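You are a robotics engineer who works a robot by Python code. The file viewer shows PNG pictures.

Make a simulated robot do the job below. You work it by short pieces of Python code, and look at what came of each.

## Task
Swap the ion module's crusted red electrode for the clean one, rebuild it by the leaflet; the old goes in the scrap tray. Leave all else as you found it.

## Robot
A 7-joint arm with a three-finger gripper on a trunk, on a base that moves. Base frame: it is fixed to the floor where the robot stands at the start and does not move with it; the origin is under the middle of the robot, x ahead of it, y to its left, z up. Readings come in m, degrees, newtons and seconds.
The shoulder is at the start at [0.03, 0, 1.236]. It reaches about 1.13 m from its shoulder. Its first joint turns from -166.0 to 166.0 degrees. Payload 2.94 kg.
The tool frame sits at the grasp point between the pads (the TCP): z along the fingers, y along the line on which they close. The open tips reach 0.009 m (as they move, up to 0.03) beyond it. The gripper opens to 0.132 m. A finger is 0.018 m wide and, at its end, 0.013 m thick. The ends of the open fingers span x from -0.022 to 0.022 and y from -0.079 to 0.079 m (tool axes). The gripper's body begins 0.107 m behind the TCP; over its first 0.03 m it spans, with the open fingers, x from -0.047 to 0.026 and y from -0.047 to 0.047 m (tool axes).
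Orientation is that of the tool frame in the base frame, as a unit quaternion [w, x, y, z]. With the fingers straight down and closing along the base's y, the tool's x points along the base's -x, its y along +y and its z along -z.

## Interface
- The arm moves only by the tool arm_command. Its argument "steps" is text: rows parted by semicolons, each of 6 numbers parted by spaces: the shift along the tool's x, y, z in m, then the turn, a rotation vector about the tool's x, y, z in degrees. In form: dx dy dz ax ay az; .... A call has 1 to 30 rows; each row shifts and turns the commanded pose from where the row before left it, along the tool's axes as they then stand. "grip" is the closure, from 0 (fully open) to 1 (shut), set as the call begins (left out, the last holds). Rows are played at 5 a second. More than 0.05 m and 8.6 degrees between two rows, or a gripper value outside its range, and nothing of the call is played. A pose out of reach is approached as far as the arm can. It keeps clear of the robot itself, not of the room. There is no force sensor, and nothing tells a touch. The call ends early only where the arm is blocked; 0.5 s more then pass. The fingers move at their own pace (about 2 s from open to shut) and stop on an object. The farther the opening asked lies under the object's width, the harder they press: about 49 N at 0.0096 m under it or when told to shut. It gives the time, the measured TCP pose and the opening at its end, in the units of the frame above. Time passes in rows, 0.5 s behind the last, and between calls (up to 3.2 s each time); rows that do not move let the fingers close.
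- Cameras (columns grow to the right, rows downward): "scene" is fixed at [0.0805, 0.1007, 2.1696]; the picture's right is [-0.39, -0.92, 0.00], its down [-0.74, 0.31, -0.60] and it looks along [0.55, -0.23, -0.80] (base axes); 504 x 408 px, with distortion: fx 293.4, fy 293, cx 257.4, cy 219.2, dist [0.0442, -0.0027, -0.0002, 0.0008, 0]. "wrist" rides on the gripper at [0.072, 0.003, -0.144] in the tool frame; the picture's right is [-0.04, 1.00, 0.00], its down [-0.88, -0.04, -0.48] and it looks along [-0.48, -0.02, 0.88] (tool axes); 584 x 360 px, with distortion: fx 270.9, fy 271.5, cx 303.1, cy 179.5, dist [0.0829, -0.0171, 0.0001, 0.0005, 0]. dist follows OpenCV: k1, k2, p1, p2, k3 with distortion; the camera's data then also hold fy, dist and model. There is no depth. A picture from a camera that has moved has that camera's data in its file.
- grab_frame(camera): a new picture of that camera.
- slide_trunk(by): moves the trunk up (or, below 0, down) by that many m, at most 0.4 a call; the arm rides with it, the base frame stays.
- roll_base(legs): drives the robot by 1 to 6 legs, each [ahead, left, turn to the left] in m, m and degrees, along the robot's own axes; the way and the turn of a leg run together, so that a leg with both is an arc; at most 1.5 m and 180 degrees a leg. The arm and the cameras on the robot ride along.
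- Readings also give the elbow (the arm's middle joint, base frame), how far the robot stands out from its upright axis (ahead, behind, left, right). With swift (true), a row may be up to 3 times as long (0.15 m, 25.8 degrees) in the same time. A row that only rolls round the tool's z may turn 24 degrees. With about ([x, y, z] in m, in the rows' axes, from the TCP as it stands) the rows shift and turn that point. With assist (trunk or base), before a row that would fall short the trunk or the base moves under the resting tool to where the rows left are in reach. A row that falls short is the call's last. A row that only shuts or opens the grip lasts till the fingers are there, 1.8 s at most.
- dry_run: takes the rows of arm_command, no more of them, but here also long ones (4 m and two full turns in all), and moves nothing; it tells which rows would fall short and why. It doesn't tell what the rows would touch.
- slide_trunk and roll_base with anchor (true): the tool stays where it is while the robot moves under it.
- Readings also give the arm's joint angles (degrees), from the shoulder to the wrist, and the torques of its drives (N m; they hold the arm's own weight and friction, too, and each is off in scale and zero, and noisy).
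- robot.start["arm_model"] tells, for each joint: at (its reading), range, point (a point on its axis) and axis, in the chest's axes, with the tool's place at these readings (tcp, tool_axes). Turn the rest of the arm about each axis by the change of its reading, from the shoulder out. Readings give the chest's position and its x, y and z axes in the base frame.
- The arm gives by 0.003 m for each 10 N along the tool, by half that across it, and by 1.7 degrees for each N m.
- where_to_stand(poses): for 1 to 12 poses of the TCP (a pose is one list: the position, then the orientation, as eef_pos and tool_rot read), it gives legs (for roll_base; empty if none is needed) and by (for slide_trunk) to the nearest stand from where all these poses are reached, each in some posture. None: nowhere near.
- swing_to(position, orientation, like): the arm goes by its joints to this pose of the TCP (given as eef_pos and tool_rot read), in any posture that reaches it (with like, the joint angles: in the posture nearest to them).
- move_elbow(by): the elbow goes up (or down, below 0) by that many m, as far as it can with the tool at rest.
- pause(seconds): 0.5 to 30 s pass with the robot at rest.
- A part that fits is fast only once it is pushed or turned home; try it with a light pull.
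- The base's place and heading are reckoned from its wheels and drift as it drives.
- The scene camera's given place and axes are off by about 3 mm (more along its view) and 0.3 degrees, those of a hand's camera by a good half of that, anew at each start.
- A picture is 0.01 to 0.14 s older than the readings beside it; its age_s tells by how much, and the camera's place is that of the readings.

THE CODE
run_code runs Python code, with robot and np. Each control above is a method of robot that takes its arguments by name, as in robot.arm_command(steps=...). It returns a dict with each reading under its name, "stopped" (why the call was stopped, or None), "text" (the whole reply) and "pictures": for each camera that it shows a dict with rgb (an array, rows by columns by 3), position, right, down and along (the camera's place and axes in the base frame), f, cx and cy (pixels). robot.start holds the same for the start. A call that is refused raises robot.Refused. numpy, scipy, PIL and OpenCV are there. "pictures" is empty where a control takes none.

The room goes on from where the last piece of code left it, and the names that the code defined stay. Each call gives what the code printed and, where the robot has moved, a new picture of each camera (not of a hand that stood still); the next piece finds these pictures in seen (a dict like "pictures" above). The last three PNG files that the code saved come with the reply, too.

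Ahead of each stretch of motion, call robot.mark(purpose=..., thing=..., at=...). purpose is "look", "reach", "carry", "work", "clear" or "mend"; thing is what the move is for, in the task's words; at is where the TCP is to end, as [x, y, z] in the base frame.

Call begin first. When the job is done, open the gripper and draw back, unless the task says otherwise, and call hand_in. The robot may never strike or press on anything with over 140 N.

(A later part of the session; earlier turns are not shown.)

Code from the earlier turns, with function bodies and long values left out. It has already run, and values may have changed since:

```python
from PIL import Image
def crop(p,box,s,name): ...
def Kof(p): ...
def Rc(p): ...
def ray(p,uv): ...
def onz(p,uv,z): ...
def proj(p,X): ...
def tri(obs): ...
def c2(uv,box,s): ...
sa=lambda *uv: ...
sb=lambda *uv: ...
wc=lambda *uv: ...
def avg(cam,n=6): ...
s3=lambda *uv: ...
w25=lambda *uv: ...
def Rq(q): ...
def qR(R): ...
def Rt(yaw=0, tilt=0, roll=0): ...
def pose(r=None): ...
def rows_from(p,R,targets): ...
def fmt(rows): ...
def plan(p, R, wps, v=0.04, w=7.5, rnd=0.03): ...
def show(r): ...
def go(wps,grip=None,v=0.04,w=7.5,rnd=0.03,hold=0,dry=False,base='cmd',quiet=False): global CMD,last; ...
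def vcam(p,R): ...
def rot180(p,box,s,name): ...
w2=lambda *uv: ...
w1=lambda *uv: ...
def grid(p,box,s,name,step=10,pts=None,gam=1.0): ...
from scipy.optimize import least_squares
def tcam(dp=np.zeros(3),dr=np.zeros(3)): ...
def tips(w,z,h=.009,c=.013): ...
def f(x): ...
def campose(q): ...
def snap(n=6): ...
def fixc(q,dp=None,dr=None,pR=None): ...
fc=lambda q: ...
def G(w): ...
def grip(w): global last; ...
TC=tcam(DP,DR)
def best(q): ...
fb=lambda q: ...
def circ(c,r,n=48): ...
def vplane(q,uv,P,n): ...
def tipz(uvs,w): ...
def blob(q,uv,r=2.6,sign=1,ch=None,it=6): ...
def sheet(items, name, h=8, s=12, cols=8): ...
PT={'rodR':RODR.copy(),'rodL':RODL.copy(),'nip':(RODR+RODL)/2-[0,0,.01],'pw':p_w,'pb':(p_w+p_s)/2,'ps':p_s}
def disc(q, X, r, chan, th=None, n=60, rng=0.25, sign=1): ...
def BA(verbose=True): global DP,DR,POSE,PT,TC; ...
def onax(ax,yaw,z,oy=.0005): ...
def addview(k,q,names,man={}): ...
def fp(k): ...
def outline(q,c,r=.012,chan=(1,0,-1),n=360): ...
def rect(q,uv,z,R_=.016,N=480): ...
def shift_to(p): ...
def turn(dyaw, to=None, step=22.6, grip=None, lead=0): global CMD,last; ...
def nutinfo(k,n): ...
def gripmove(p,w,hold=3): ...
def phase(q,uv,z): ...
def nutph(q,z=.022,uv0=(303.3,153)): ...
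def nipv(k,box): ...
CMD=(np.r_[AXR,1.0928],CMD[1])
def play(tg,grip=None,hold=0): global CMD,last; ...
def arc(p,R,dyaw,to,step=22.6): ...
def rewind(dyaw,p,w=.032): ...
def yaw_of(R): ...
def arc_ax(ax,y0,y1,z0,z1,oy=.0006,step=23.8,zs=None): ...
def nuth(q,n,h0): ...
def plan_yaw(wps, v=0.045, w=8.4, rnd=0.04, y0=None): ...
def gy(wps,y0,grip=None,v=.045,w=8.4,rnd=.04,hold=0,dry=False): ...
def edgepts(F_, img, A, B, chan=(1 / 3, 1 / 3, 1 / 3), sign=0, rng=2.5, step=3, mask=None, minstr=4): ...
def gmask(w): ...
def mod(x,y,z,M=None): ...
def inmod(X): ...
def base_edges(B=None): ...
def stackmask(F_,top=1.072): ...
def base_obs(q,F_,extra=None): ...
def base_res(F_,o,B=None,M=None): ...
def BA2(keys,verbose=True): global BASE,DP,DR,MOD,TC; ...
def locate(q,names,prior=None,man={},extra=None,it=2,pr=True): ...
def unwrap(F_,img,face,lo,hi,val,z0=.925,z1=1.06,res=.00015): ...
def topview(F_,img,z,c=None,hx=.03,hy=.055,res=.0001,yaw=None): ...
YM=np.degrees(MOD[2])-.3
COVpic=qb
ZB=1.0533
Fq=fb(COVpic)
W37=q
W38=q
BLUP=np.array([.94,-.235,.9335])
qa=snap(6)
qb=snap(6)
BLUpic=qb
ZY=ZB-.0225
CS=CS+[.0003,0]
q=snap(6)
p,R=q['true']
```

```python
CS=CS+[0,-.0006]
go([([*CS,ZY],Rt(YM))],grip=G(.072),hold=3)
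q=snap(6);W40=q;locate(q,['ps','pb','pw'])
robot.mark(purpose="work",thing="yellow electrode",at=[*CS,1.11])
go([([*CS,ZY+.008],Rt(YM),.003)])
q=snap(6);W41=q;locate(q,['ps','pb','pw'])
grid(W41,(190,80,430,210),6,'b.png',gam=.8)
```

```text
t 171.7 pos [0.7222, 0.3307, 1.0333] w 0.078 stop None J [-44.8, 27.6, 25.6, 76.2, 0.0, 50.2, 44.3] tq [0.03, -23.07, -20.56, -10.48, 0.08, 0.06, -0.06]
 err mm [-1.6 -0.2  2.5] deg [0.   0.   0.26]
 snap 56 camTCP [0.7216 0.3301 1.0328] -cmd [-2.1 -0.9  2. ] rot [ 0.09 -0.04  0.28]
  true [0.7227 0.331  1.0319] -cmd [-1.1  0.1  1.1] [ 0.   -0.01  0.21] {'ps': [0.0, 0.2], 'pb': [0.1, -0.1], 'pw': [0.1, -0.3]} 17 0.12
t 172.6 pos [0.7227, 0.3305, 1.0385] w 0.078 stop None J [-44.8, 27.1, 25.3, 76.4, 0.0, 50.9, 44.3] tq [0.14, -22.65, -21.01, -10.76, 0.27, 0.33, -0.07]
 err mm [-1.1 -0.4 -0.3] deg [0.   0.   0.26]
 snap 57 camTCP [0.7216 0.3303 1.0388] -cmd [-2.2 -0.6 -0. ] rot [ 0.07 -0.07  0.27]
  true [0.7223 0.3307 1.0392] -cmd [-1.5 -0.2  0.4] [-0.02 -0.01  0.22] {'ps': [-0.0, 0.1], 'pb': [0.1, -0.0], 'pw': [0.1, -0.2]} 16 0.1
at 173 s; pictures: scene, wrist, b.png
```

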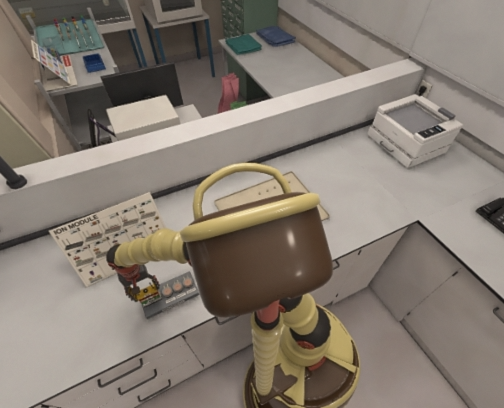

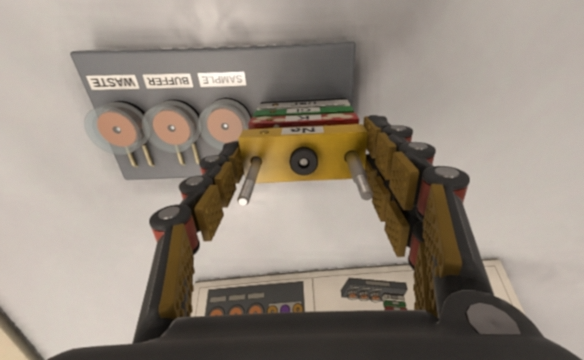

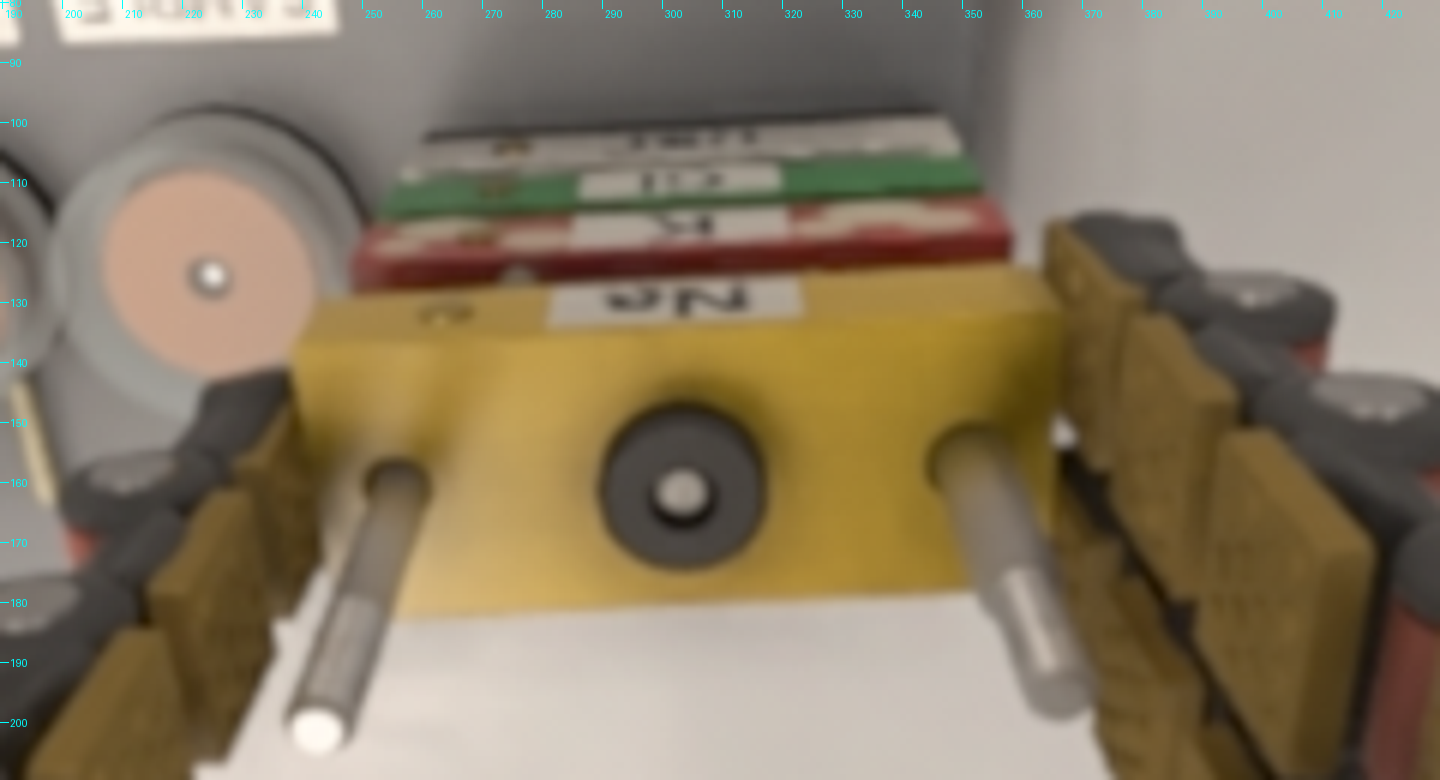

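```python
YELP=np.array([.885,-.36,.9306])
robot.mark(purpose="carry",thing="yellow electrode",at=list(YELP))
go([([*CS,1.108],Rt(YM),.016),([CS[0],CS[1],1.122],Rt(YM),.02),([.76,.17,1.125],Rt(YM)),([YELP[0]-.005,YELP[1]+.03,1.0],Rt(YM)),(YELP+[0,0,.014],Rt(YM),.025),(YELP,Rt(YM),.006)],v=.046,rnd=.03)
qa=snap(6);YELheld=qa
robot.mark(purpose="clear",thing="yellow electrode",at=list(YELP+[0,0,.04]))
grip(.091)
qb=snap(6);YELpic=qb
grid(qa,(190,100,430,200),6,'a.png',gam=.9);grid(qb,(190,100,430,200),6,'b.png',gam=.9)
```

```text
t 177.9 pos [0.8861, -0.361, 0.9326] w 0.078 stop None J [22.4, 30.0, 31.9, 79.0, 0.5, 38.9, -23.2] tq [1.22, -21.19, -18.64, -9.0, -0.09, 0.26, -0.1]
 err mm [ 1.1 -1.   2. ] deg [0.34 0.01 0.37]
 snap 58 camTCP [ 0.8859 -0.3621  0.9326] -cmd [ 0.9 -2.1  2. ] rot [ 0.3  -0.13  0.3 ]
t 179.7 pos [0.8869, -0.3592, 0.9311] w 0.0912 stop None J [22.3, 30.1, 31.9, 79.0, 0.6, 38.9, -23.2] tq [-0.37, -22.36, -20.1, -9.62, 0.2, 0.31, 0.01]
 snap 59 camTCP [ 0.8866 -0.3607  0.9319] -cmd [ 1.6 -0.7  1.3] rot [0.4  0.   0.19]
at 180 s; pictures: scene, wrist, a.png, b.png
```

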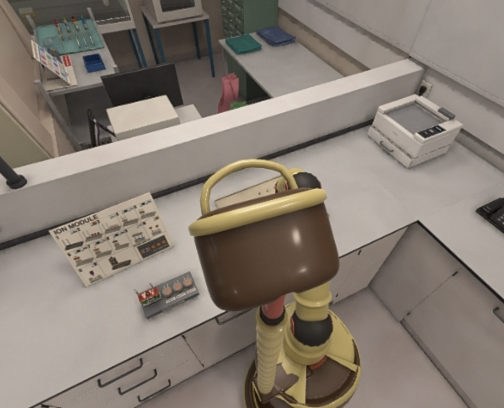

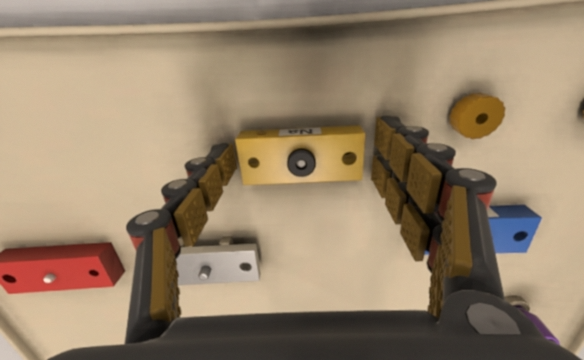

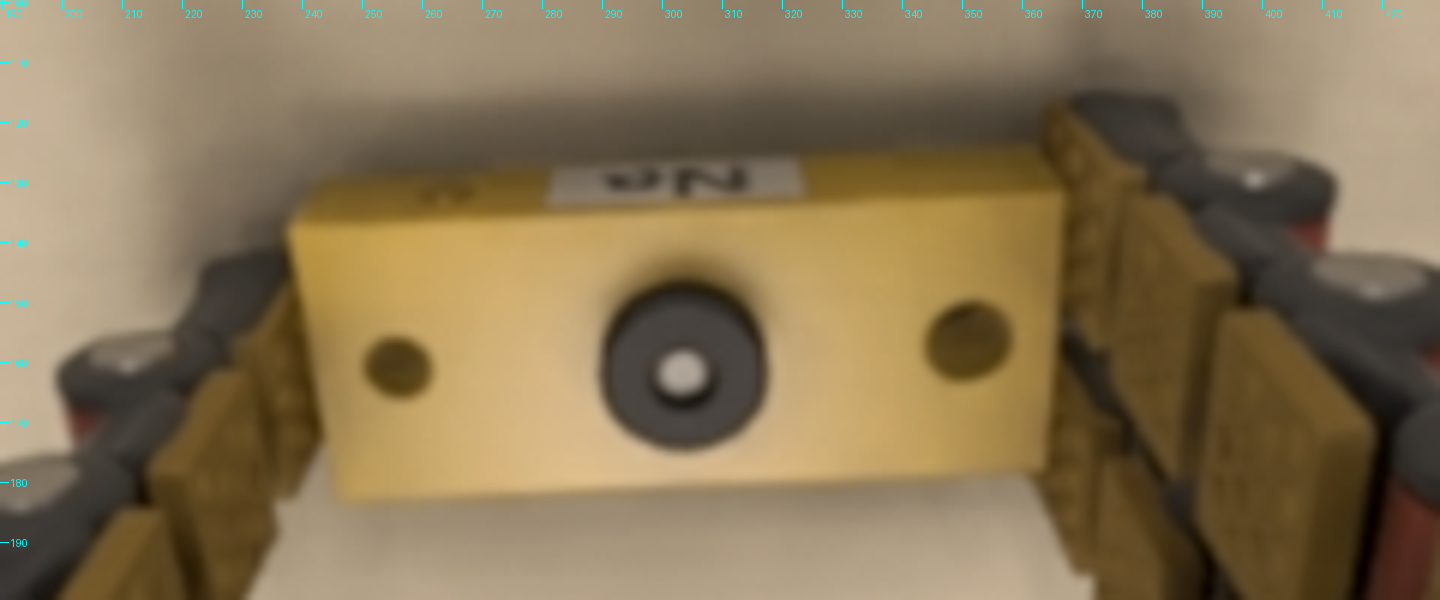

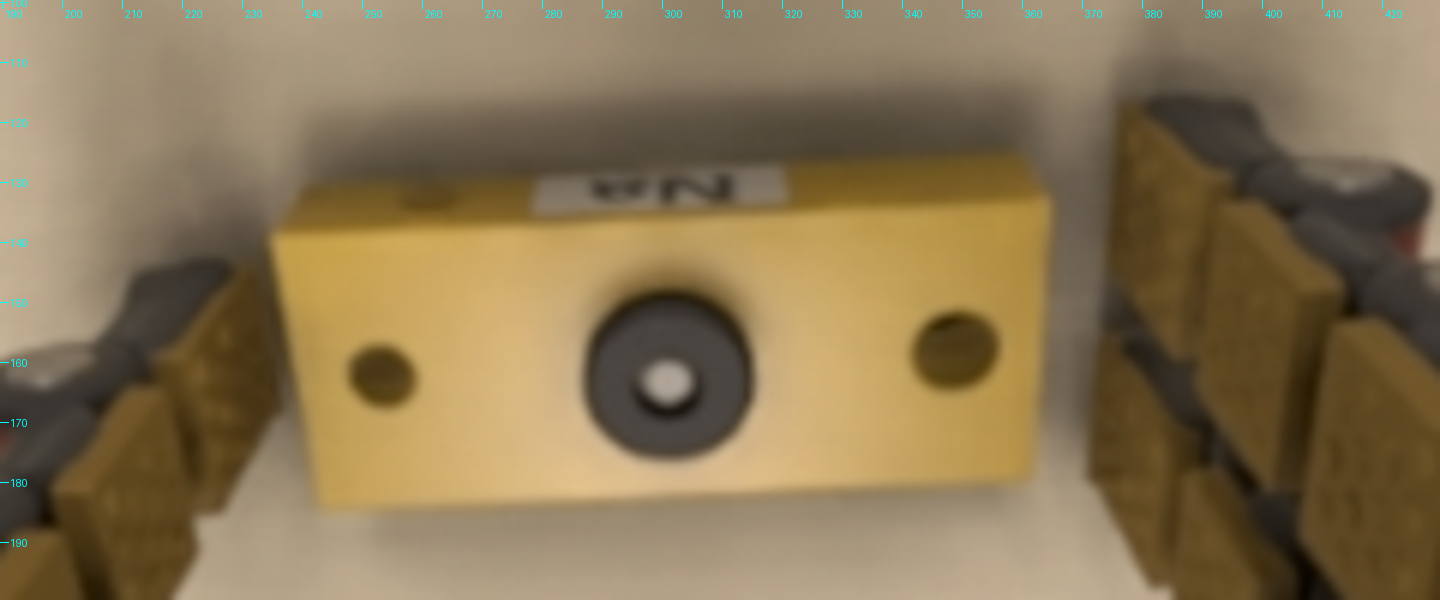

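```python
YS=YM-90
robot.mark(purpose="reach",thing="seal on the crusted red electrode",at=[*CS,1.025])
p=CMD[0]
go([(p+[0,0,.04],Rt(YM),.025)],quiet=True) if False else None
wp=[(p+[0,0,.045],Rt(YM),.025),([.78,.10,1.12],Rt(YM-58)),([CS[0]+.003,CS[1]-.015,1.135],Rt(YS)),([*CS,1.105],Rt(YS),.025),([*CS,1.042],Rt(YS),.025)]
tg=plan(*CMD,wp,.046,8.3,.03)
# the fingers stay open for the first rows, till they are above the yellow electrode
print(len(tg))
play(tg[:3]);play(tg[3:],grip=G(.030))
q=snap(6);W42=q;locate(q,['ps','pb','pw'] if False else [])
grid(q,(220,70,400,220),7,'a.png',gam=.7,pts=proj(q['F'],np.r_[circ(mod(0,0,1.0003),.0085,16),[PT['rodL'],PT['rodR']]]))
```

```text
22
t 180.9 pos [0.8747, -0.3117, 0.9912] w 0.0912 stop None J [18.1, 22.3, 31.4, 84.4, 0.1, 41.5, -12.7] tq [0.24, -21.22, -19.4, -9.61, 0.07, 0.2, -0.11]
 err mm [0.4 1.3 0.8] deg [-0.12 -0.23  0.34]
t 185.7 pos [0.7239, 0.3307, 1.0433] w 0.0301 stop None J [-44.8, 26.6, 25.8, 75.9, -0.2, 51.3, 134.4] tq [0.6, -23.58, -20.64, -10.67, 0.06, 0.05, -0.08]
 err mm [ 0.1 -0.2  1.3] deg [ 0.09 -0.24  0.18]
 snap 60 camTCP [0.7232 0.3302 1.0436] -cmd [-0.6 -0.7  1.6] rot [-0.02 -0.17  0.37]
  true [0.7234 0.3306 1.0435] -cmd [-0.4 -0.4  1.5] [ 0.02 -0.16  0.23] {} 26 0.05
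at 186 s; pictures: scene, wrist, a.png
```

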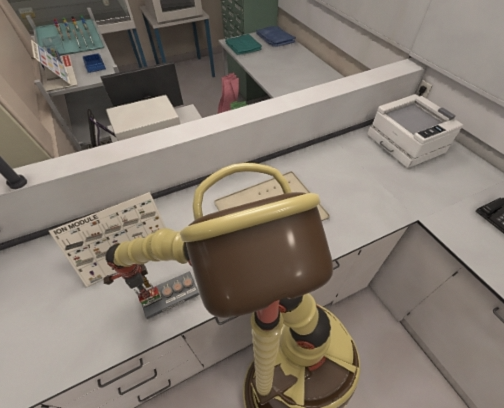

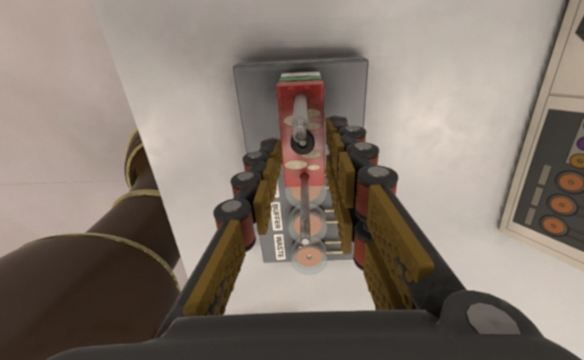

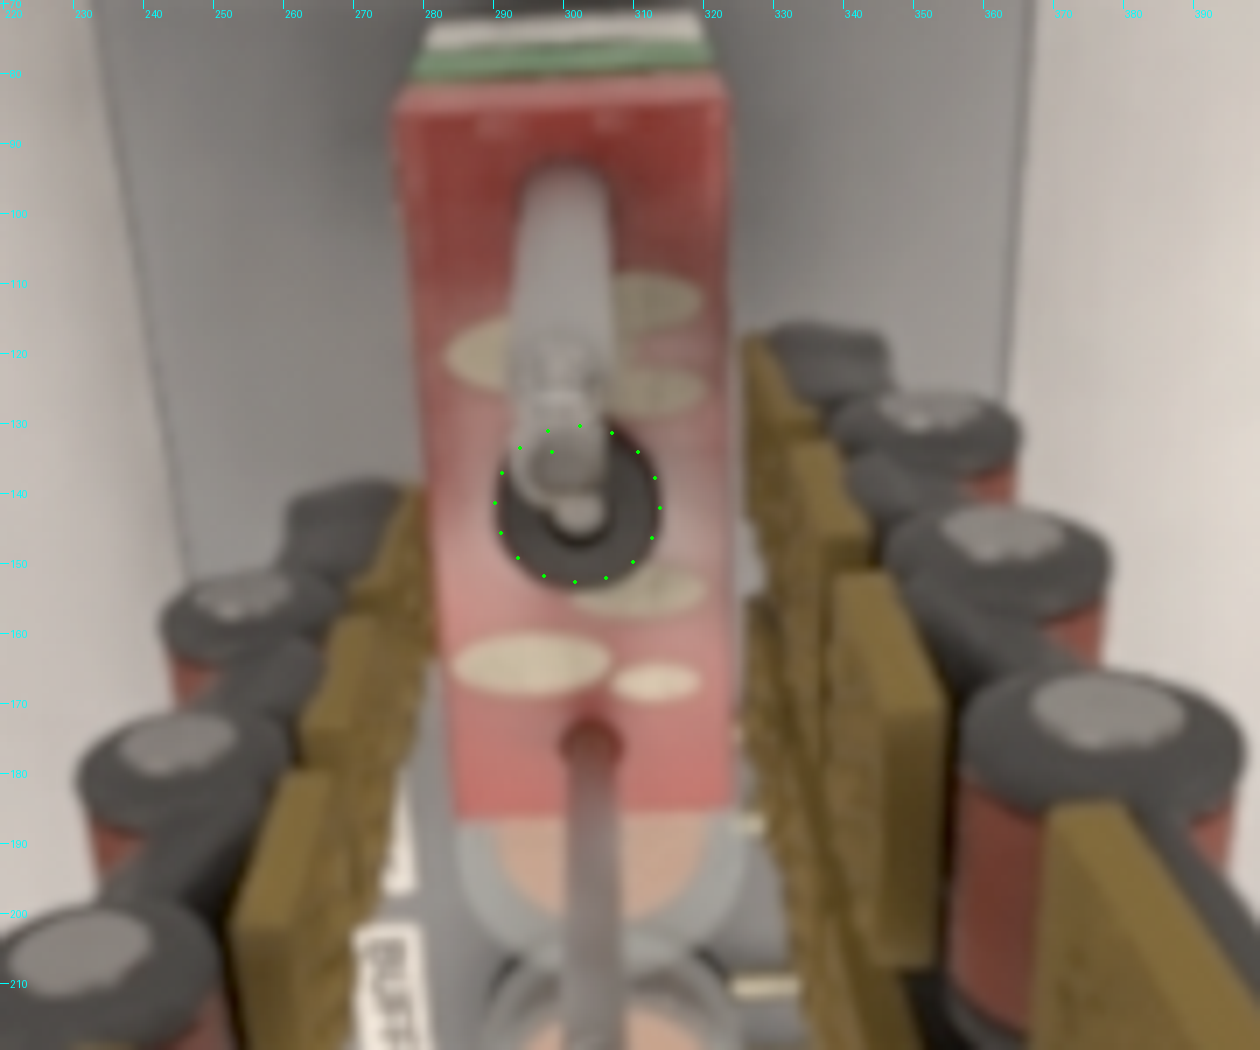

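```python
grid(q,(270,195,345,280),12,'a.png',gam=.8,pts=proj(q['F'],[PT['rodR'],PT['pw'],PT['pb']]))
locate(q,['rodL','rodR','pw'],man={'rodL':(299.9,134.8)})
p,R=q['true']
for z in(.992,.9943,.996):
    cs=[onz(q['F'],uv,z) for uv in[(275.8,85.8),(323.8,84),(324,185.2),(284.5,186.8)]];print(z,[inmod(c)[:2]*1e3 for c in cs])
o=dict(q['F']);uv,r_,X=disc(o,mod(0,0,1.0003),.0085,[1/3,1/3,1/3],sign=-1,rng=.2);print(uv,r_,inmod(X),R.T@(X-p))
Image.fromarray(topview(q['F'],q['rgb'],.9943,hx=.024)).save('c.png')
```

```text
true [0.723  0.3306 1.0427] -cmd [-0.7 -0.3  0.7] [ 0.01 -0.29  0.32] {'rodL': [-0.4, 0.2], 'rodR': [0.3, -0.6], 'pw': [-0.0, 0.1]} 26 0.14
0.992 [array([-16.2587,  37.8304]), array([16.1849, 37.4915]), array([ 15.7961, -40.9912]), array([-16.6277, -40.961 ])]
0.9943 [array([-16.0301,  38.209 ]), array([16.0267, 37.8741]), array([ 15.6425, -39.6727]), array([-16.3946, -39.6429])]
0.996 [array([-15.8611,  38.4888]), array([15.9097, 38.1569]), array([ 15.529 , -38.6982]), array([-16.2224, -38.6687])]
[302.2082 142.8523] 0.008771708100143511 [-0.0002 -0.0004  1.0003] [ 0.0001 -0.0007  0.0424]
at 186 s; pictures: a.png, c.png
```

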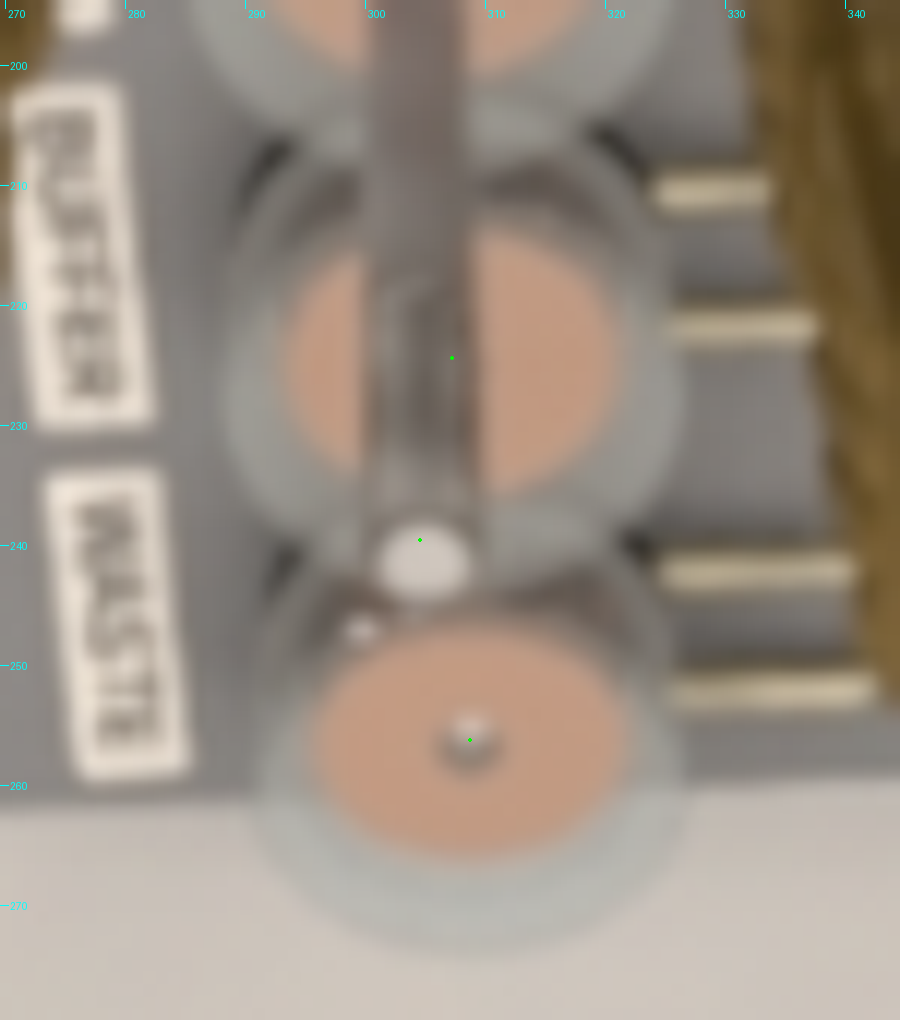

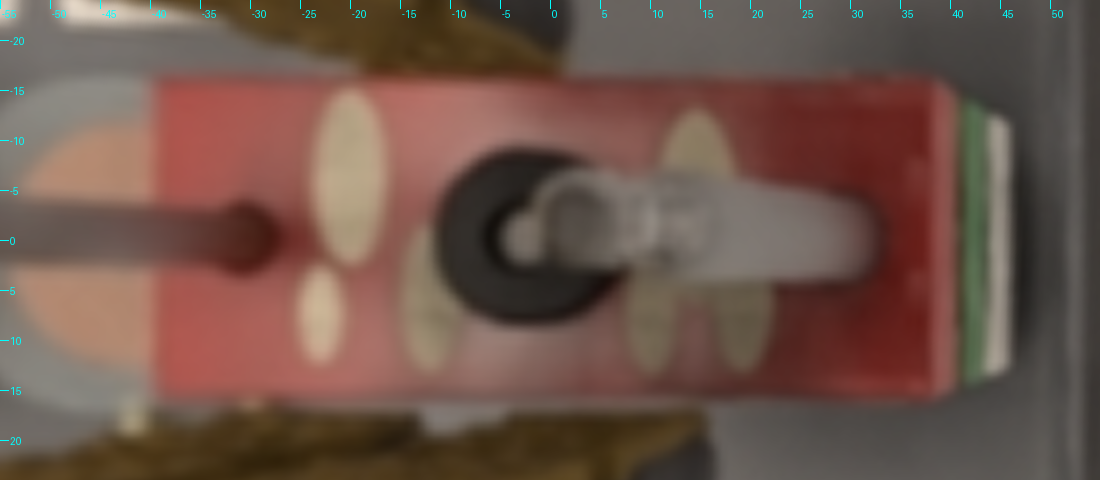

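```python
SP=np.array([CS[0]-.0011,CS[1],1.025])
go([(SP+[0,0,.005],Rt(YS),.012),(SP,Rt(YS),.005)],rnd=.002)
q=snap(6);W43=q;locate(q,['pw'])
grip(.0125)
q=snap(6);W44=q;locate(q,['pw'])
robot.mark(purpose="work",thing="seal",at=list(SP+[0,0,.012]))
go([(SP+[0,0,.012],Rt(YS),.004)])
q=snap(6);W45=q;locate(q,['pw'])
for q_,n in((W43,'a'),(W44,'b'),(W45,'c')):grid(q_,(255,105,355,200),9,n+'.png',gam=.6)
```

```text
t 186.7 pos [0.7216, 0.3302, 1.0273] w 0.0301 stop None J [-44.9, 27.4, 26.6, 75.9, -0.2, 49.6, 134.5] tq [0.33, -22.72, -19.96, -10.34, -0.02, 0.11, -0.03]
 err mm [-1.1 -0.7  2.3] deg [ 0.09 -0.24  0.18]
 snap 61 camTCP [0.7217 0.33   1.027 ] -cmd [-0.9 -0.9  2. ] rot [-0.06 -0.14  0.29]
  true [0.7222 0.331  1.0269] -cmd [-0.5  0.1  1.9] [ 0.04 -0.15  0.24] {'pw': [0.0, -0.1]} 24 0.09
t 187.9 pos [0.7216, 0.3305, 1.0269] w 0.0165 stop None J [-44.9, 27.6, 26.5, 75.8, -0.2, 49.9, 134.6] tq [-0.08, -23.06, -20.64, -10.41, -0.05, 0.11, 0.03]
 snap 62 camTCP [0.7222 0.3309 1.0264] -cmd [-0.5  0.   1.4] rot [-0.22 -0.14  0.36]
  true [0.7221 0.3315 1.0265] -cmd [-0.5  0.6  1.5] [-0.16 -0.1   0.27] {'pw': [-0.0, -0.0]} 26 0.09
t 188.8 pos [0.7218, 0.3311, 1.0361] w 0.0165 stop None J [-45.0, 26.9, 26.1, 75.9, -0.3, 50.8, 134.6] tq [0.06, -22.22, -20.74, -10.67, -0.05, 0.19, -0.01]
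 err mm [-0.9  0.2 -0.9] deg [-0.16 -0.17  0.34]
 snap 63 camTCP [0.7222 0.3307 1.0382] -cmd [-0.4 -0.2  1.2] rot [-0.15 -0.18  0.31]
  true [0.7218 0.3313 1.0374] -cmd [-0.9  0.4  0.4] [-0.1  -0.13  0.25] {'pw': [-0.0, -0.0]} 27 0.07
at 189 s; pictures: scene, wrist, a.png, b.png, c.png
```

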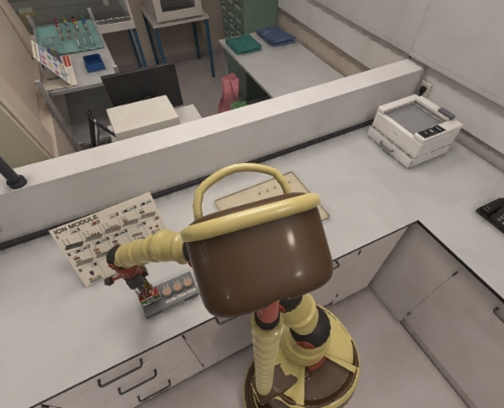

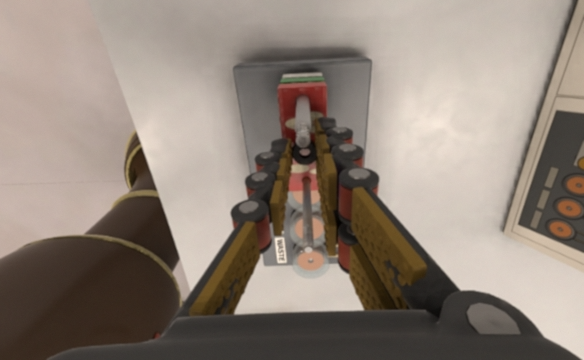

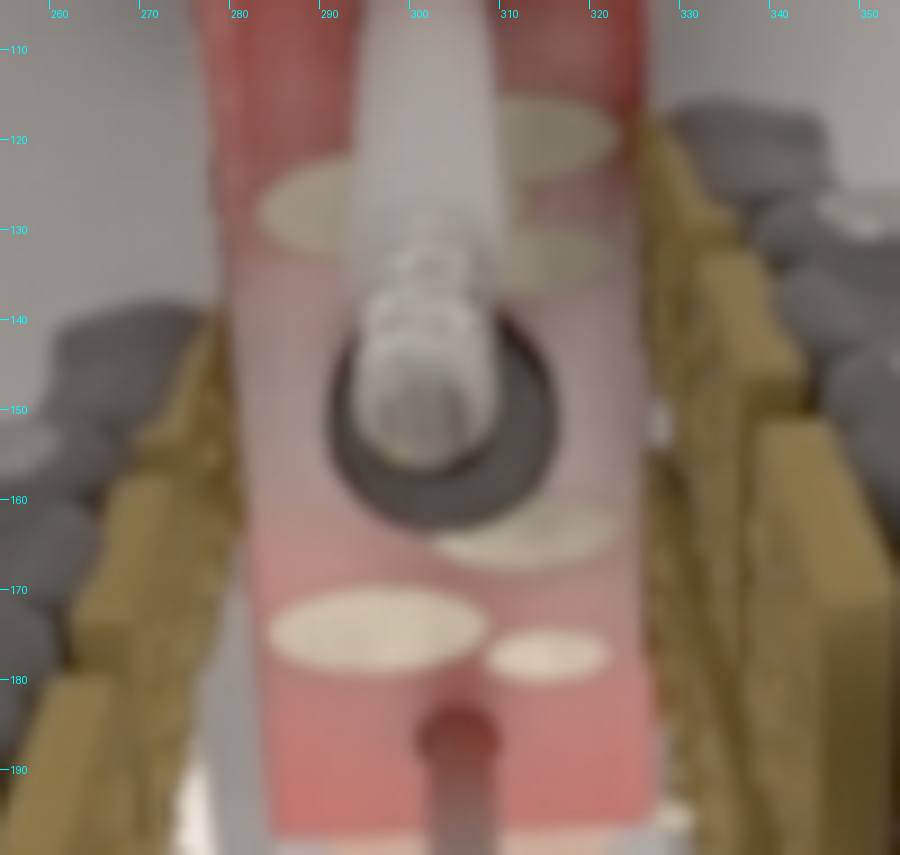

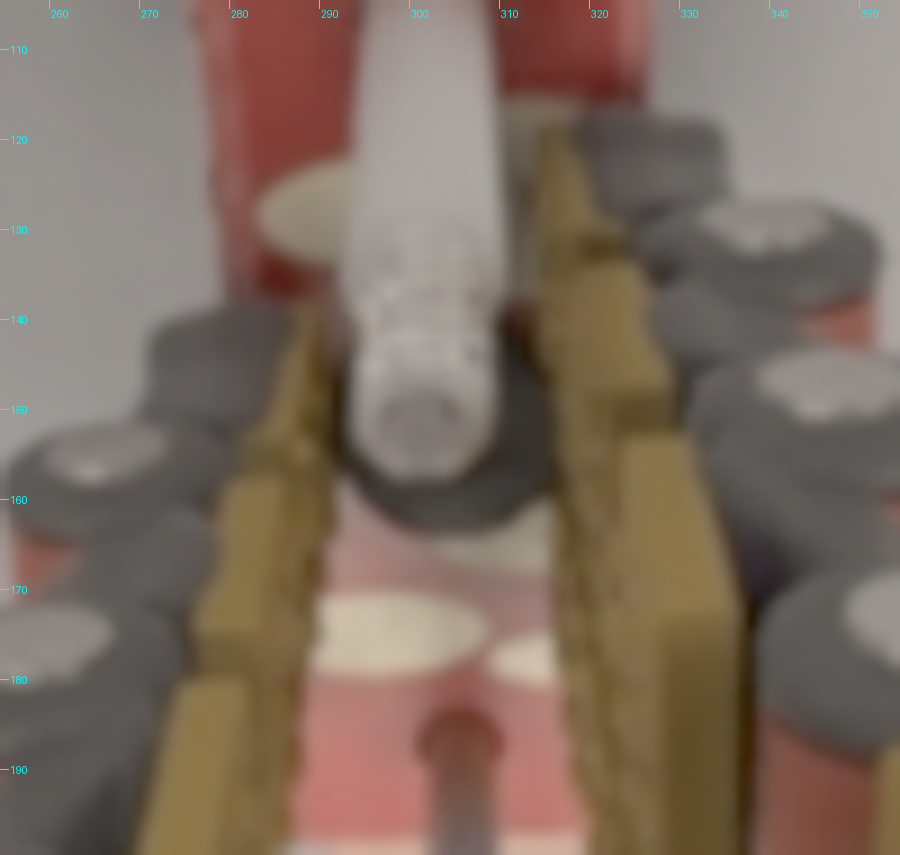

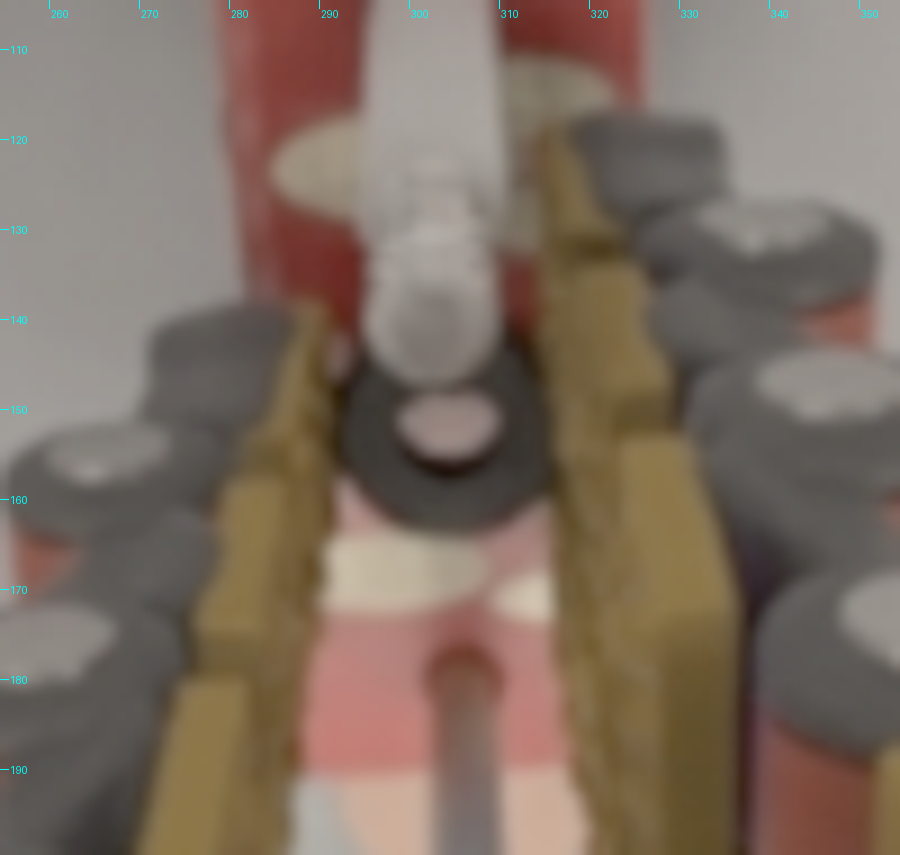

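```python
NEW=np.array([.9842,-.5435,.917])
robot.mark(purpose="carry",thing="seal",at=[NEW[0],NEW[1],.949])
hv=np.array([NEW[0]-.0018,NEW[1],.981])
go([([SP[0],SP[1],1.10],Rt(YS),.03),([SP[0],SP[1],1.125],Rt(YS),.03),([.78,.15,1.125],Rt(YS)),(hv+[-.01,.04,.04],Rt(YS)),(hv,Rt(YS),.022)],v=.046,rnd=.03)
q=snap(8);W46=q
grid(q,(245,60,365,200),8,'a.png',gam=.7)
```

```text
t 195.0 pos [0.9845, -0.5431, 0.9781] w 0.0165 stop None J [32.7, 52.1, 16.8, 49.9, 0.3, 60.8, 56.6] tq [0.03, -28.77, -22.7, -11.67, -0.04, 0.03, -0.03]
 err mm [ 2.1  0.4 -2.9] deg [ 0.17 -0.16  0.34]
 snap 64 camTCP [ 0.986  -0.5435  0.9793] -cmd [ 3.6 -0.  -1.7] rot [ 0.07 -0.14  0.3 ]
at 195 s; pictures: scene, wrist, a.png
```

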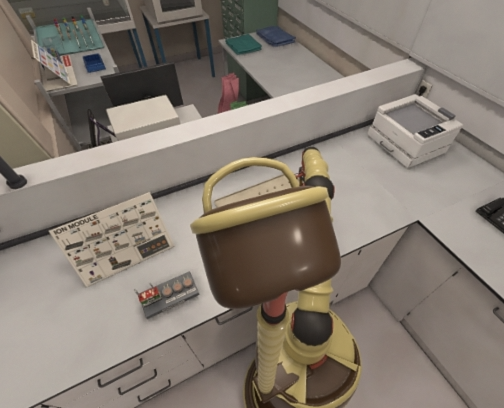

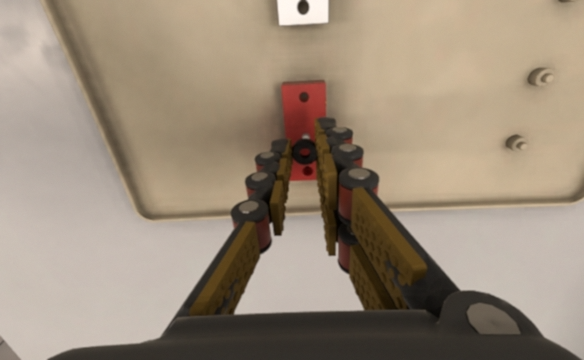

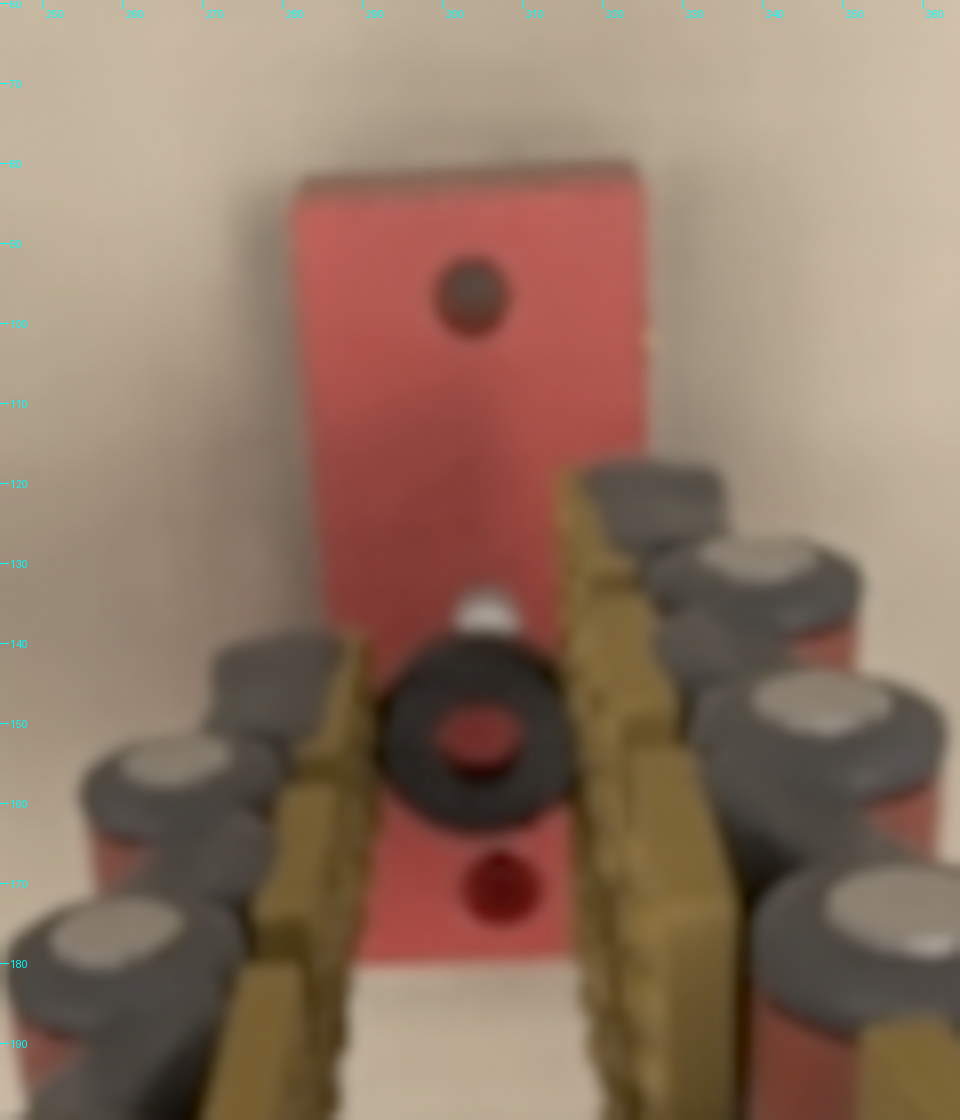

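```python
def holes(F_,c,yaw,z,chan=(1,0,0),small_right=True):
    e=np.array([-np.sin(yaw),np.cos(yaw),0]);out=[]
    for sg,r0 in((-1,.0035 if small_right else .0044),(1,.0044 if small_right else .0035)):
        uv,r_,X=disc(F_,np.r_[c,z]+sg*.03*e,r0,chan,sign=-1,rng=.45);out.append((uv,r_))
    return out
def platefit(F_,hs,z0):
    f=lambda z:np.linalg.norm(onz(F_,hs[0][0],z[0])-onz(F_,hs[1][0],z[0]))-.06
    z=least_squares(f,[z0],x_scale=1e-3).x[0];a,b=onz(F_,hs[0][0],z),onz(F_,hs[1][0],z);d=b-a
    return (a+b)/2,np.degrees(np.arctan2(-d[0],d[1]))
Fq=fb(q);Fq.pop('pose');p,R=best(q)
c0=(onz(Fq,(303.7,96.6),.917)+onz(Fq,(307.2,170.5),.917))/2
hs=holes(Fq,c0[:2],np.radians(4.9),.917,small_right=False);print(hs)
c,yw=platefit(Fq,hs,.917);print(c,yw,'in tool',R.T@(c-p)*1e3,'tcp',p)
for z in(.916,.917,.918):
    cc=(onz(Fq,hs[0][0],z)+onz(Fq,hs[1][0],z))/2;print(z,cc,R.T@(cc-p)*1e3,np.linalg.norm(onz(Fq,(281.1,86),z)-onz(Fq,(325.4,85),z)),np.linalg.norm(onz(Fq,(303.2,83.2),z)-onz(Fq,(307.5,179.7),z)))
o=dict(TC);o['rgb']=q['rgb'];o.pop('pose',None)
uv,r_,X=disc(o,onz(TC,(304.6,151.6),.0258),.0087,[1,0,0],sign=-1,rng=.2);print('seal',uv,r_,X*1e3)
print('hole through',onz(TC,(304.5,151.7),.0287)*1e3)
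# the same plate fit on pictures with known heights, as a check
for qq,z,nm in((YELheld,.917,'yel'),(BLUpic,.917,'blue')):
    F_=fb(qq);F_.pop('pose');pp,RR=best(qq);h_=holes(F_,pp[:2],np.radians(4.7),z,chan=(1/3,1/3,1/3));print(nm,platefit(F_,h_,z),[round(a[1]*2e3,1) for a in h_],pp)
```

```text
[(array([307.213 , 170.7337]), np.float64(0.004209629711005002)), (array([303.5256,  96.7418]), np.float64(0.003508008933261341))]
[ 0.986  -0.5448  0.9188] 5.101188850243486 in tool [-1.6518  1.6995 60.8707] tcp [ 0.984  -0.5434  0.9797]
0.916 [ 0.9861 -0.5458  0.916 ] [-2.6491  1.6771 63.6932] 0.03198679545765084 0.07882606954659505
0.917 [ 0.986  -0.5454  0.917 ] [-2.296   1.685  62.6937] 0.03183149264611634 0.07844335192678857
0.918 [ 0.986  -0.5451  0.918 ] [-1.9428  1.693  61.6943] 0.03167618983458206 0.07806063430698211
seal [304.5236 151.582 ] 0.009115480648932457 [ 0.2287  0.8988 25.8   ]
hole through [-1.0627  0.8374 28.7   ]
yel (array([ 0.8857, -0.3608,  0.9168]), np.float64(4.844225435508386)) [np.float64(7.0), np.float64(9.0)] [ 0.8856 -0.3609  0.9317]
blue (array([ 0.942 , -0.2364,  0.9164]), np.float64(4.814770101101966)) [np.float64(7.2), np.float64(9.1)] [ 0.9411 -0.2345  0.9344]
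at 195 s; pictures: none, as the robot has not moved
```

```python
Rn=CMD[1];tgt=CMD[0]+Rn@np.array([-.0008,.00085,0]);zs_=CMD[0][2]-.0297
go([([tgt[0],tgt[1],zs_+.008],Rn,.011)])
q=snap(8);W47=q
Fq=fb(q);Fq.pop('pose');p,R=best(q)
c0=np.array([.986,-.5449])
hs=holes(Fq,c0,np.radians(4.9),.918,small_right=False);print(hs)
c,yw=platefit(Fq,hs,.917);print(c,yw,'in tool',R.T@(c-p)*1e3,'tcp',p)
grid(q,(265,85,345,200),9,'a.png',gam=.7)
```

```text
t 196.7 pos [0.9848, -0.544, 0.9595] w 0.0165 stop None J [32.7, 53.5, 17.2, 49.4, 0.3, 59.5, 56.6] tq [0.1, -29.02, -22.51, -11.39, -0.01, 0.02, 0.01]
 err mm [1.5 0.2 0.2] deg [ 0.17 -0.16  0.34]
 snap 65 camTCP [ 0.9858 -0.5446  0.9588] -cmd [ 2.5 -0.3 -0.5] rot [ 0.06 -0.2   0.32]
[(array([306.8122, 182.1439]), np.float64(0.004226561981584625)), (array([302.7813, 102.9748]), np.float64(0.0035112836688641555))]
[ 0.9859 -0.5456  0.9182] 5.0565902590746745 in tool [-1.5248  1.1791 41.0277] tcp [ 0.9844 -0.5443  0.9592]
at 197 s; pictures: scene, wrist, a.png
```

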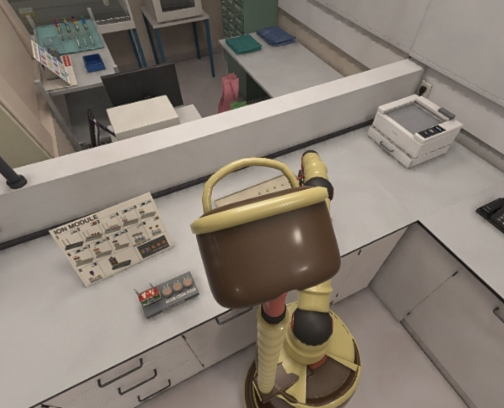

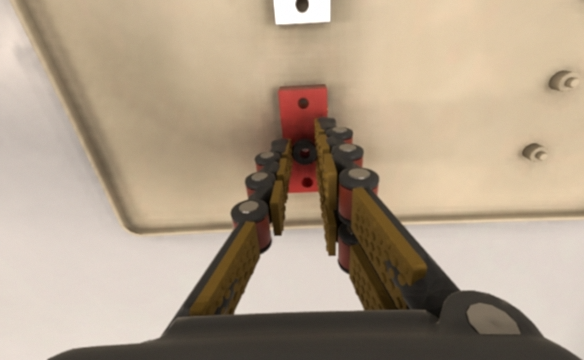

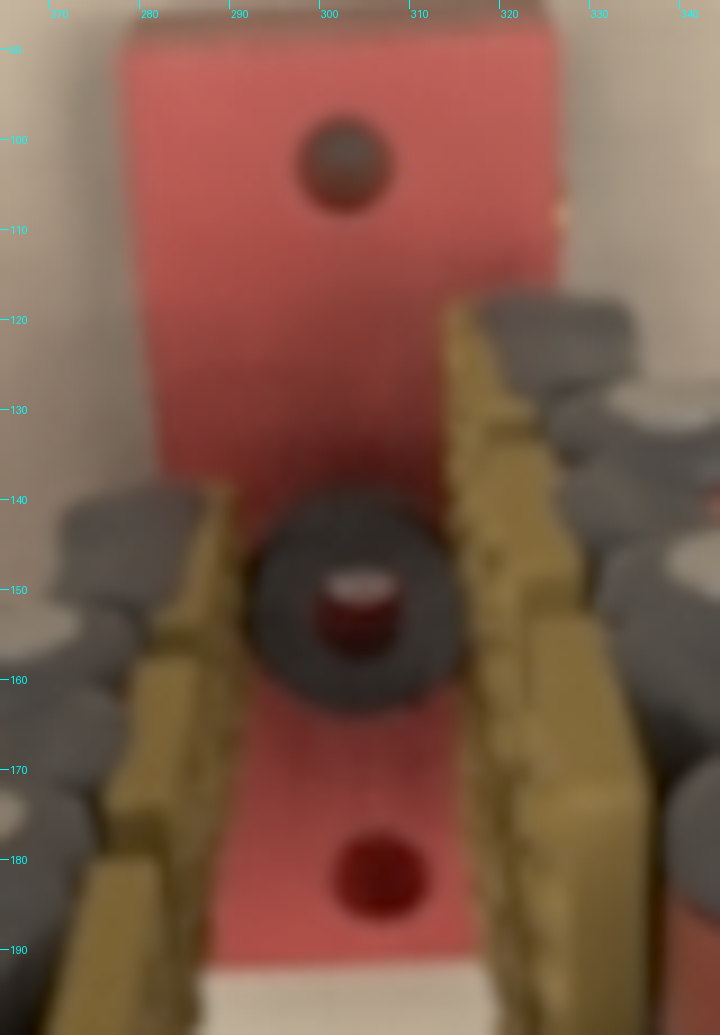

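```python
tgt=CMD[0]+Rn@np.array([-.0005,.0003,0]);z0=CMD[0][2]
go([([tgt[0],tgt[1],z0-.003],Rn,.003),([tgt[0],tgt[1],z0-.0108],Rn,.003)],rnd=.001)
q=snap(8);W48=q
Fq=fb(q);Fq.pop('pose');p,R=best(q)
hs=holes(Fq,c0,np.radians(4.9),.918,small_right=False);print(hs)
c,yw=platefit(Fq,hs,.917);print(c,yw,'in tool',R.T@(c-p)*1e3,'tcp',p)
grid(q,(265,85,345,205),9,'a.png',gam=.7)
```

```text
t 197.7 pos [0.984, -0.5444, 0.9489] w 0.0165 stop None J [32.8, 54.2, 17.4, 49.2, 0.3, 58.8, 56.6] tq [0.18, -27.8, -21.94, -11.42, -0.05, 0.06, -0.06]
 err mm [0.4 0.3 0.4] deg [ 0.17 -0.16  0.34]
 snap 66 camTCP [ 0.9858 -0.5457  0.9484] -cmd [ 2.2 -1.  -0.1] rot [ 0.04 -0.11  0.39]
[(array([307.1333, 188.2233]), np.float64(0.004194623054505629)), (array([302.974 , 105.8211]), np.float64(0.0035085174509264473))]
[ 0.9858 -0.5457  0.9179] 5.061331564648963 in tool [-0.9297  1.3383 30.7099] tcp [ 0.9844 -0.5449  0.9486]
at 198 s; pictures: scene, wrist, a.png
```

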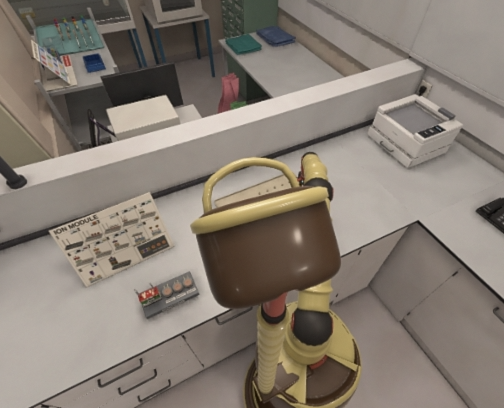

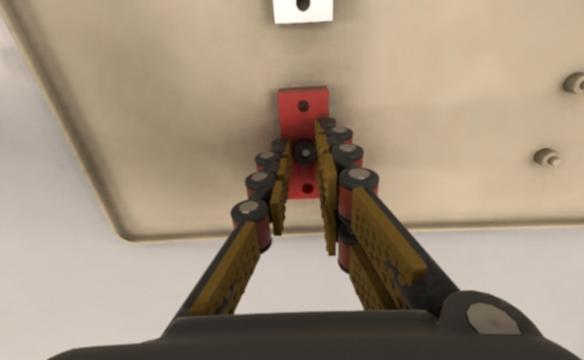

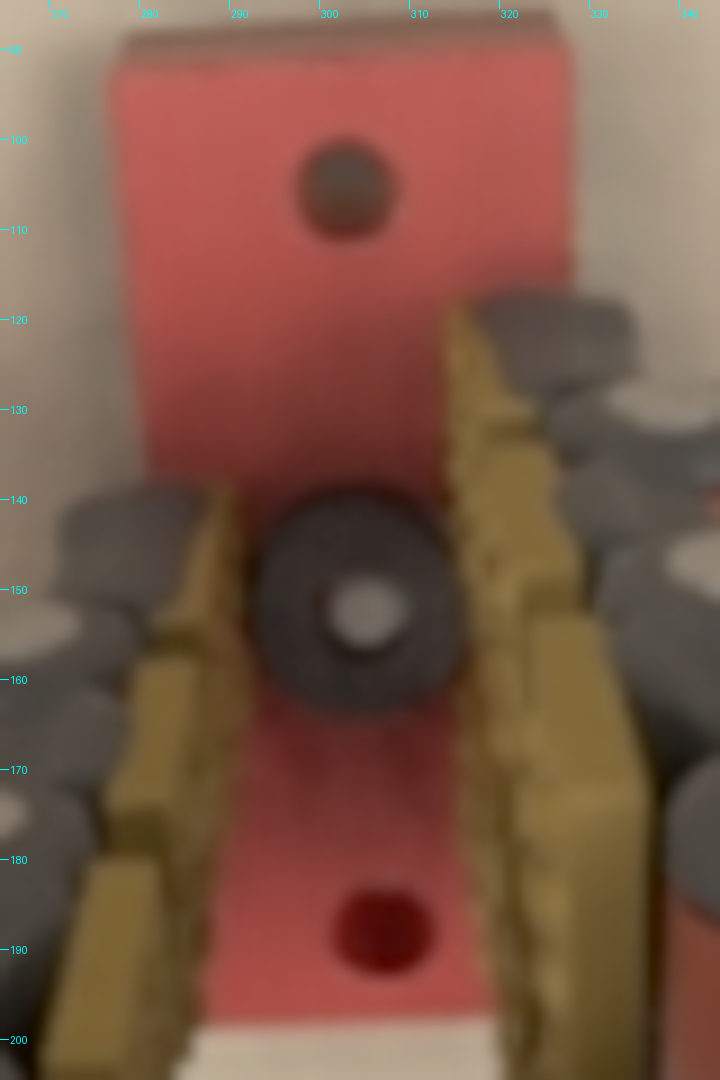

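```python
robot.mark(purpose="work",thing="seal",at=list(CMD[0]-[0,0,.0015]))
go([(CMD[0]-[0,0,.0015],Rn)])
qa=snap(6)
robot.mark(purpose="clear",thing="seal",at=list(CMD[0]+[0,0,.04]))
go([(CMD[0]+[0,0,.0015],Rn)],grip=G(.03),hold=3)
q=snap(8);W49=q
for qq in(qa,q):
    Fq=fb(qq);Fq.pop('pose');p,R=best(qq)
    hs=holes(Fq,c0,np.radians(4.9),.918,small_right=False)
    c,yw=platefit(Fq,hs,.917);print(c,yw,'in tool',R.T@(c-p)*1e3,'tcp',p)
grid(qa,(265,85,345,205),9,'a.png',gam=.7);grid(q,(265,85,345,205),9,'b.png',gam=.7)
```

```text
t 198.0 pos [0.9853, -0.544, 0.9484] w 0.0165 stop None J [32.8, 54.5, 17.2, 48.9, 0.3, 59.0, 56.6] tq [0.75, -26.74, -21.36, -10.61, 0.05, -0.13, -0.04]
 err mm [1.7 0.7 1.4] deg [ 0.17 -0.16  0.34]
 snap 67 camTCP [ 0.986  -0.5457  0.9484] -cmd [ 2.3 -1.   1.4] rot [0.04 0.01 0.32]
t 198.9 pos [0.9866, -0.5431, 0.9506] w 0.0303 stop None J [32.8, 54.5, 17.2, 48.9, 0.3, 59.0, 56.6] tq [0.82, -26.65, -21.45, -11.13, 0.08, 0.04, -0.09]
 err mm [3.  1.6 2.1] deg [ 0.17 -0.16  0.34]
 snap 68 camTCP [ 0.9864 -0.5453  0.949 ] -cmd [ 2.8 -0.6  0.5] rot [ 0.06 -0.19  0.31]
[ 0.9856 -0.545   0.9171] 5.053195761092789 in tool [-0.3155  0.8109 30.7035] tcp [ 0.9848 -0.5448  0.9478]
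[ 0.988  -0.5448  0.9185] 5.511454428106959 in tool [-0.6005  2.5677 30.7535] tcp [ 0.9853 -0.5444  0.9493]
at 199 s; pictures: scene, wrist, a.png, b.png
```

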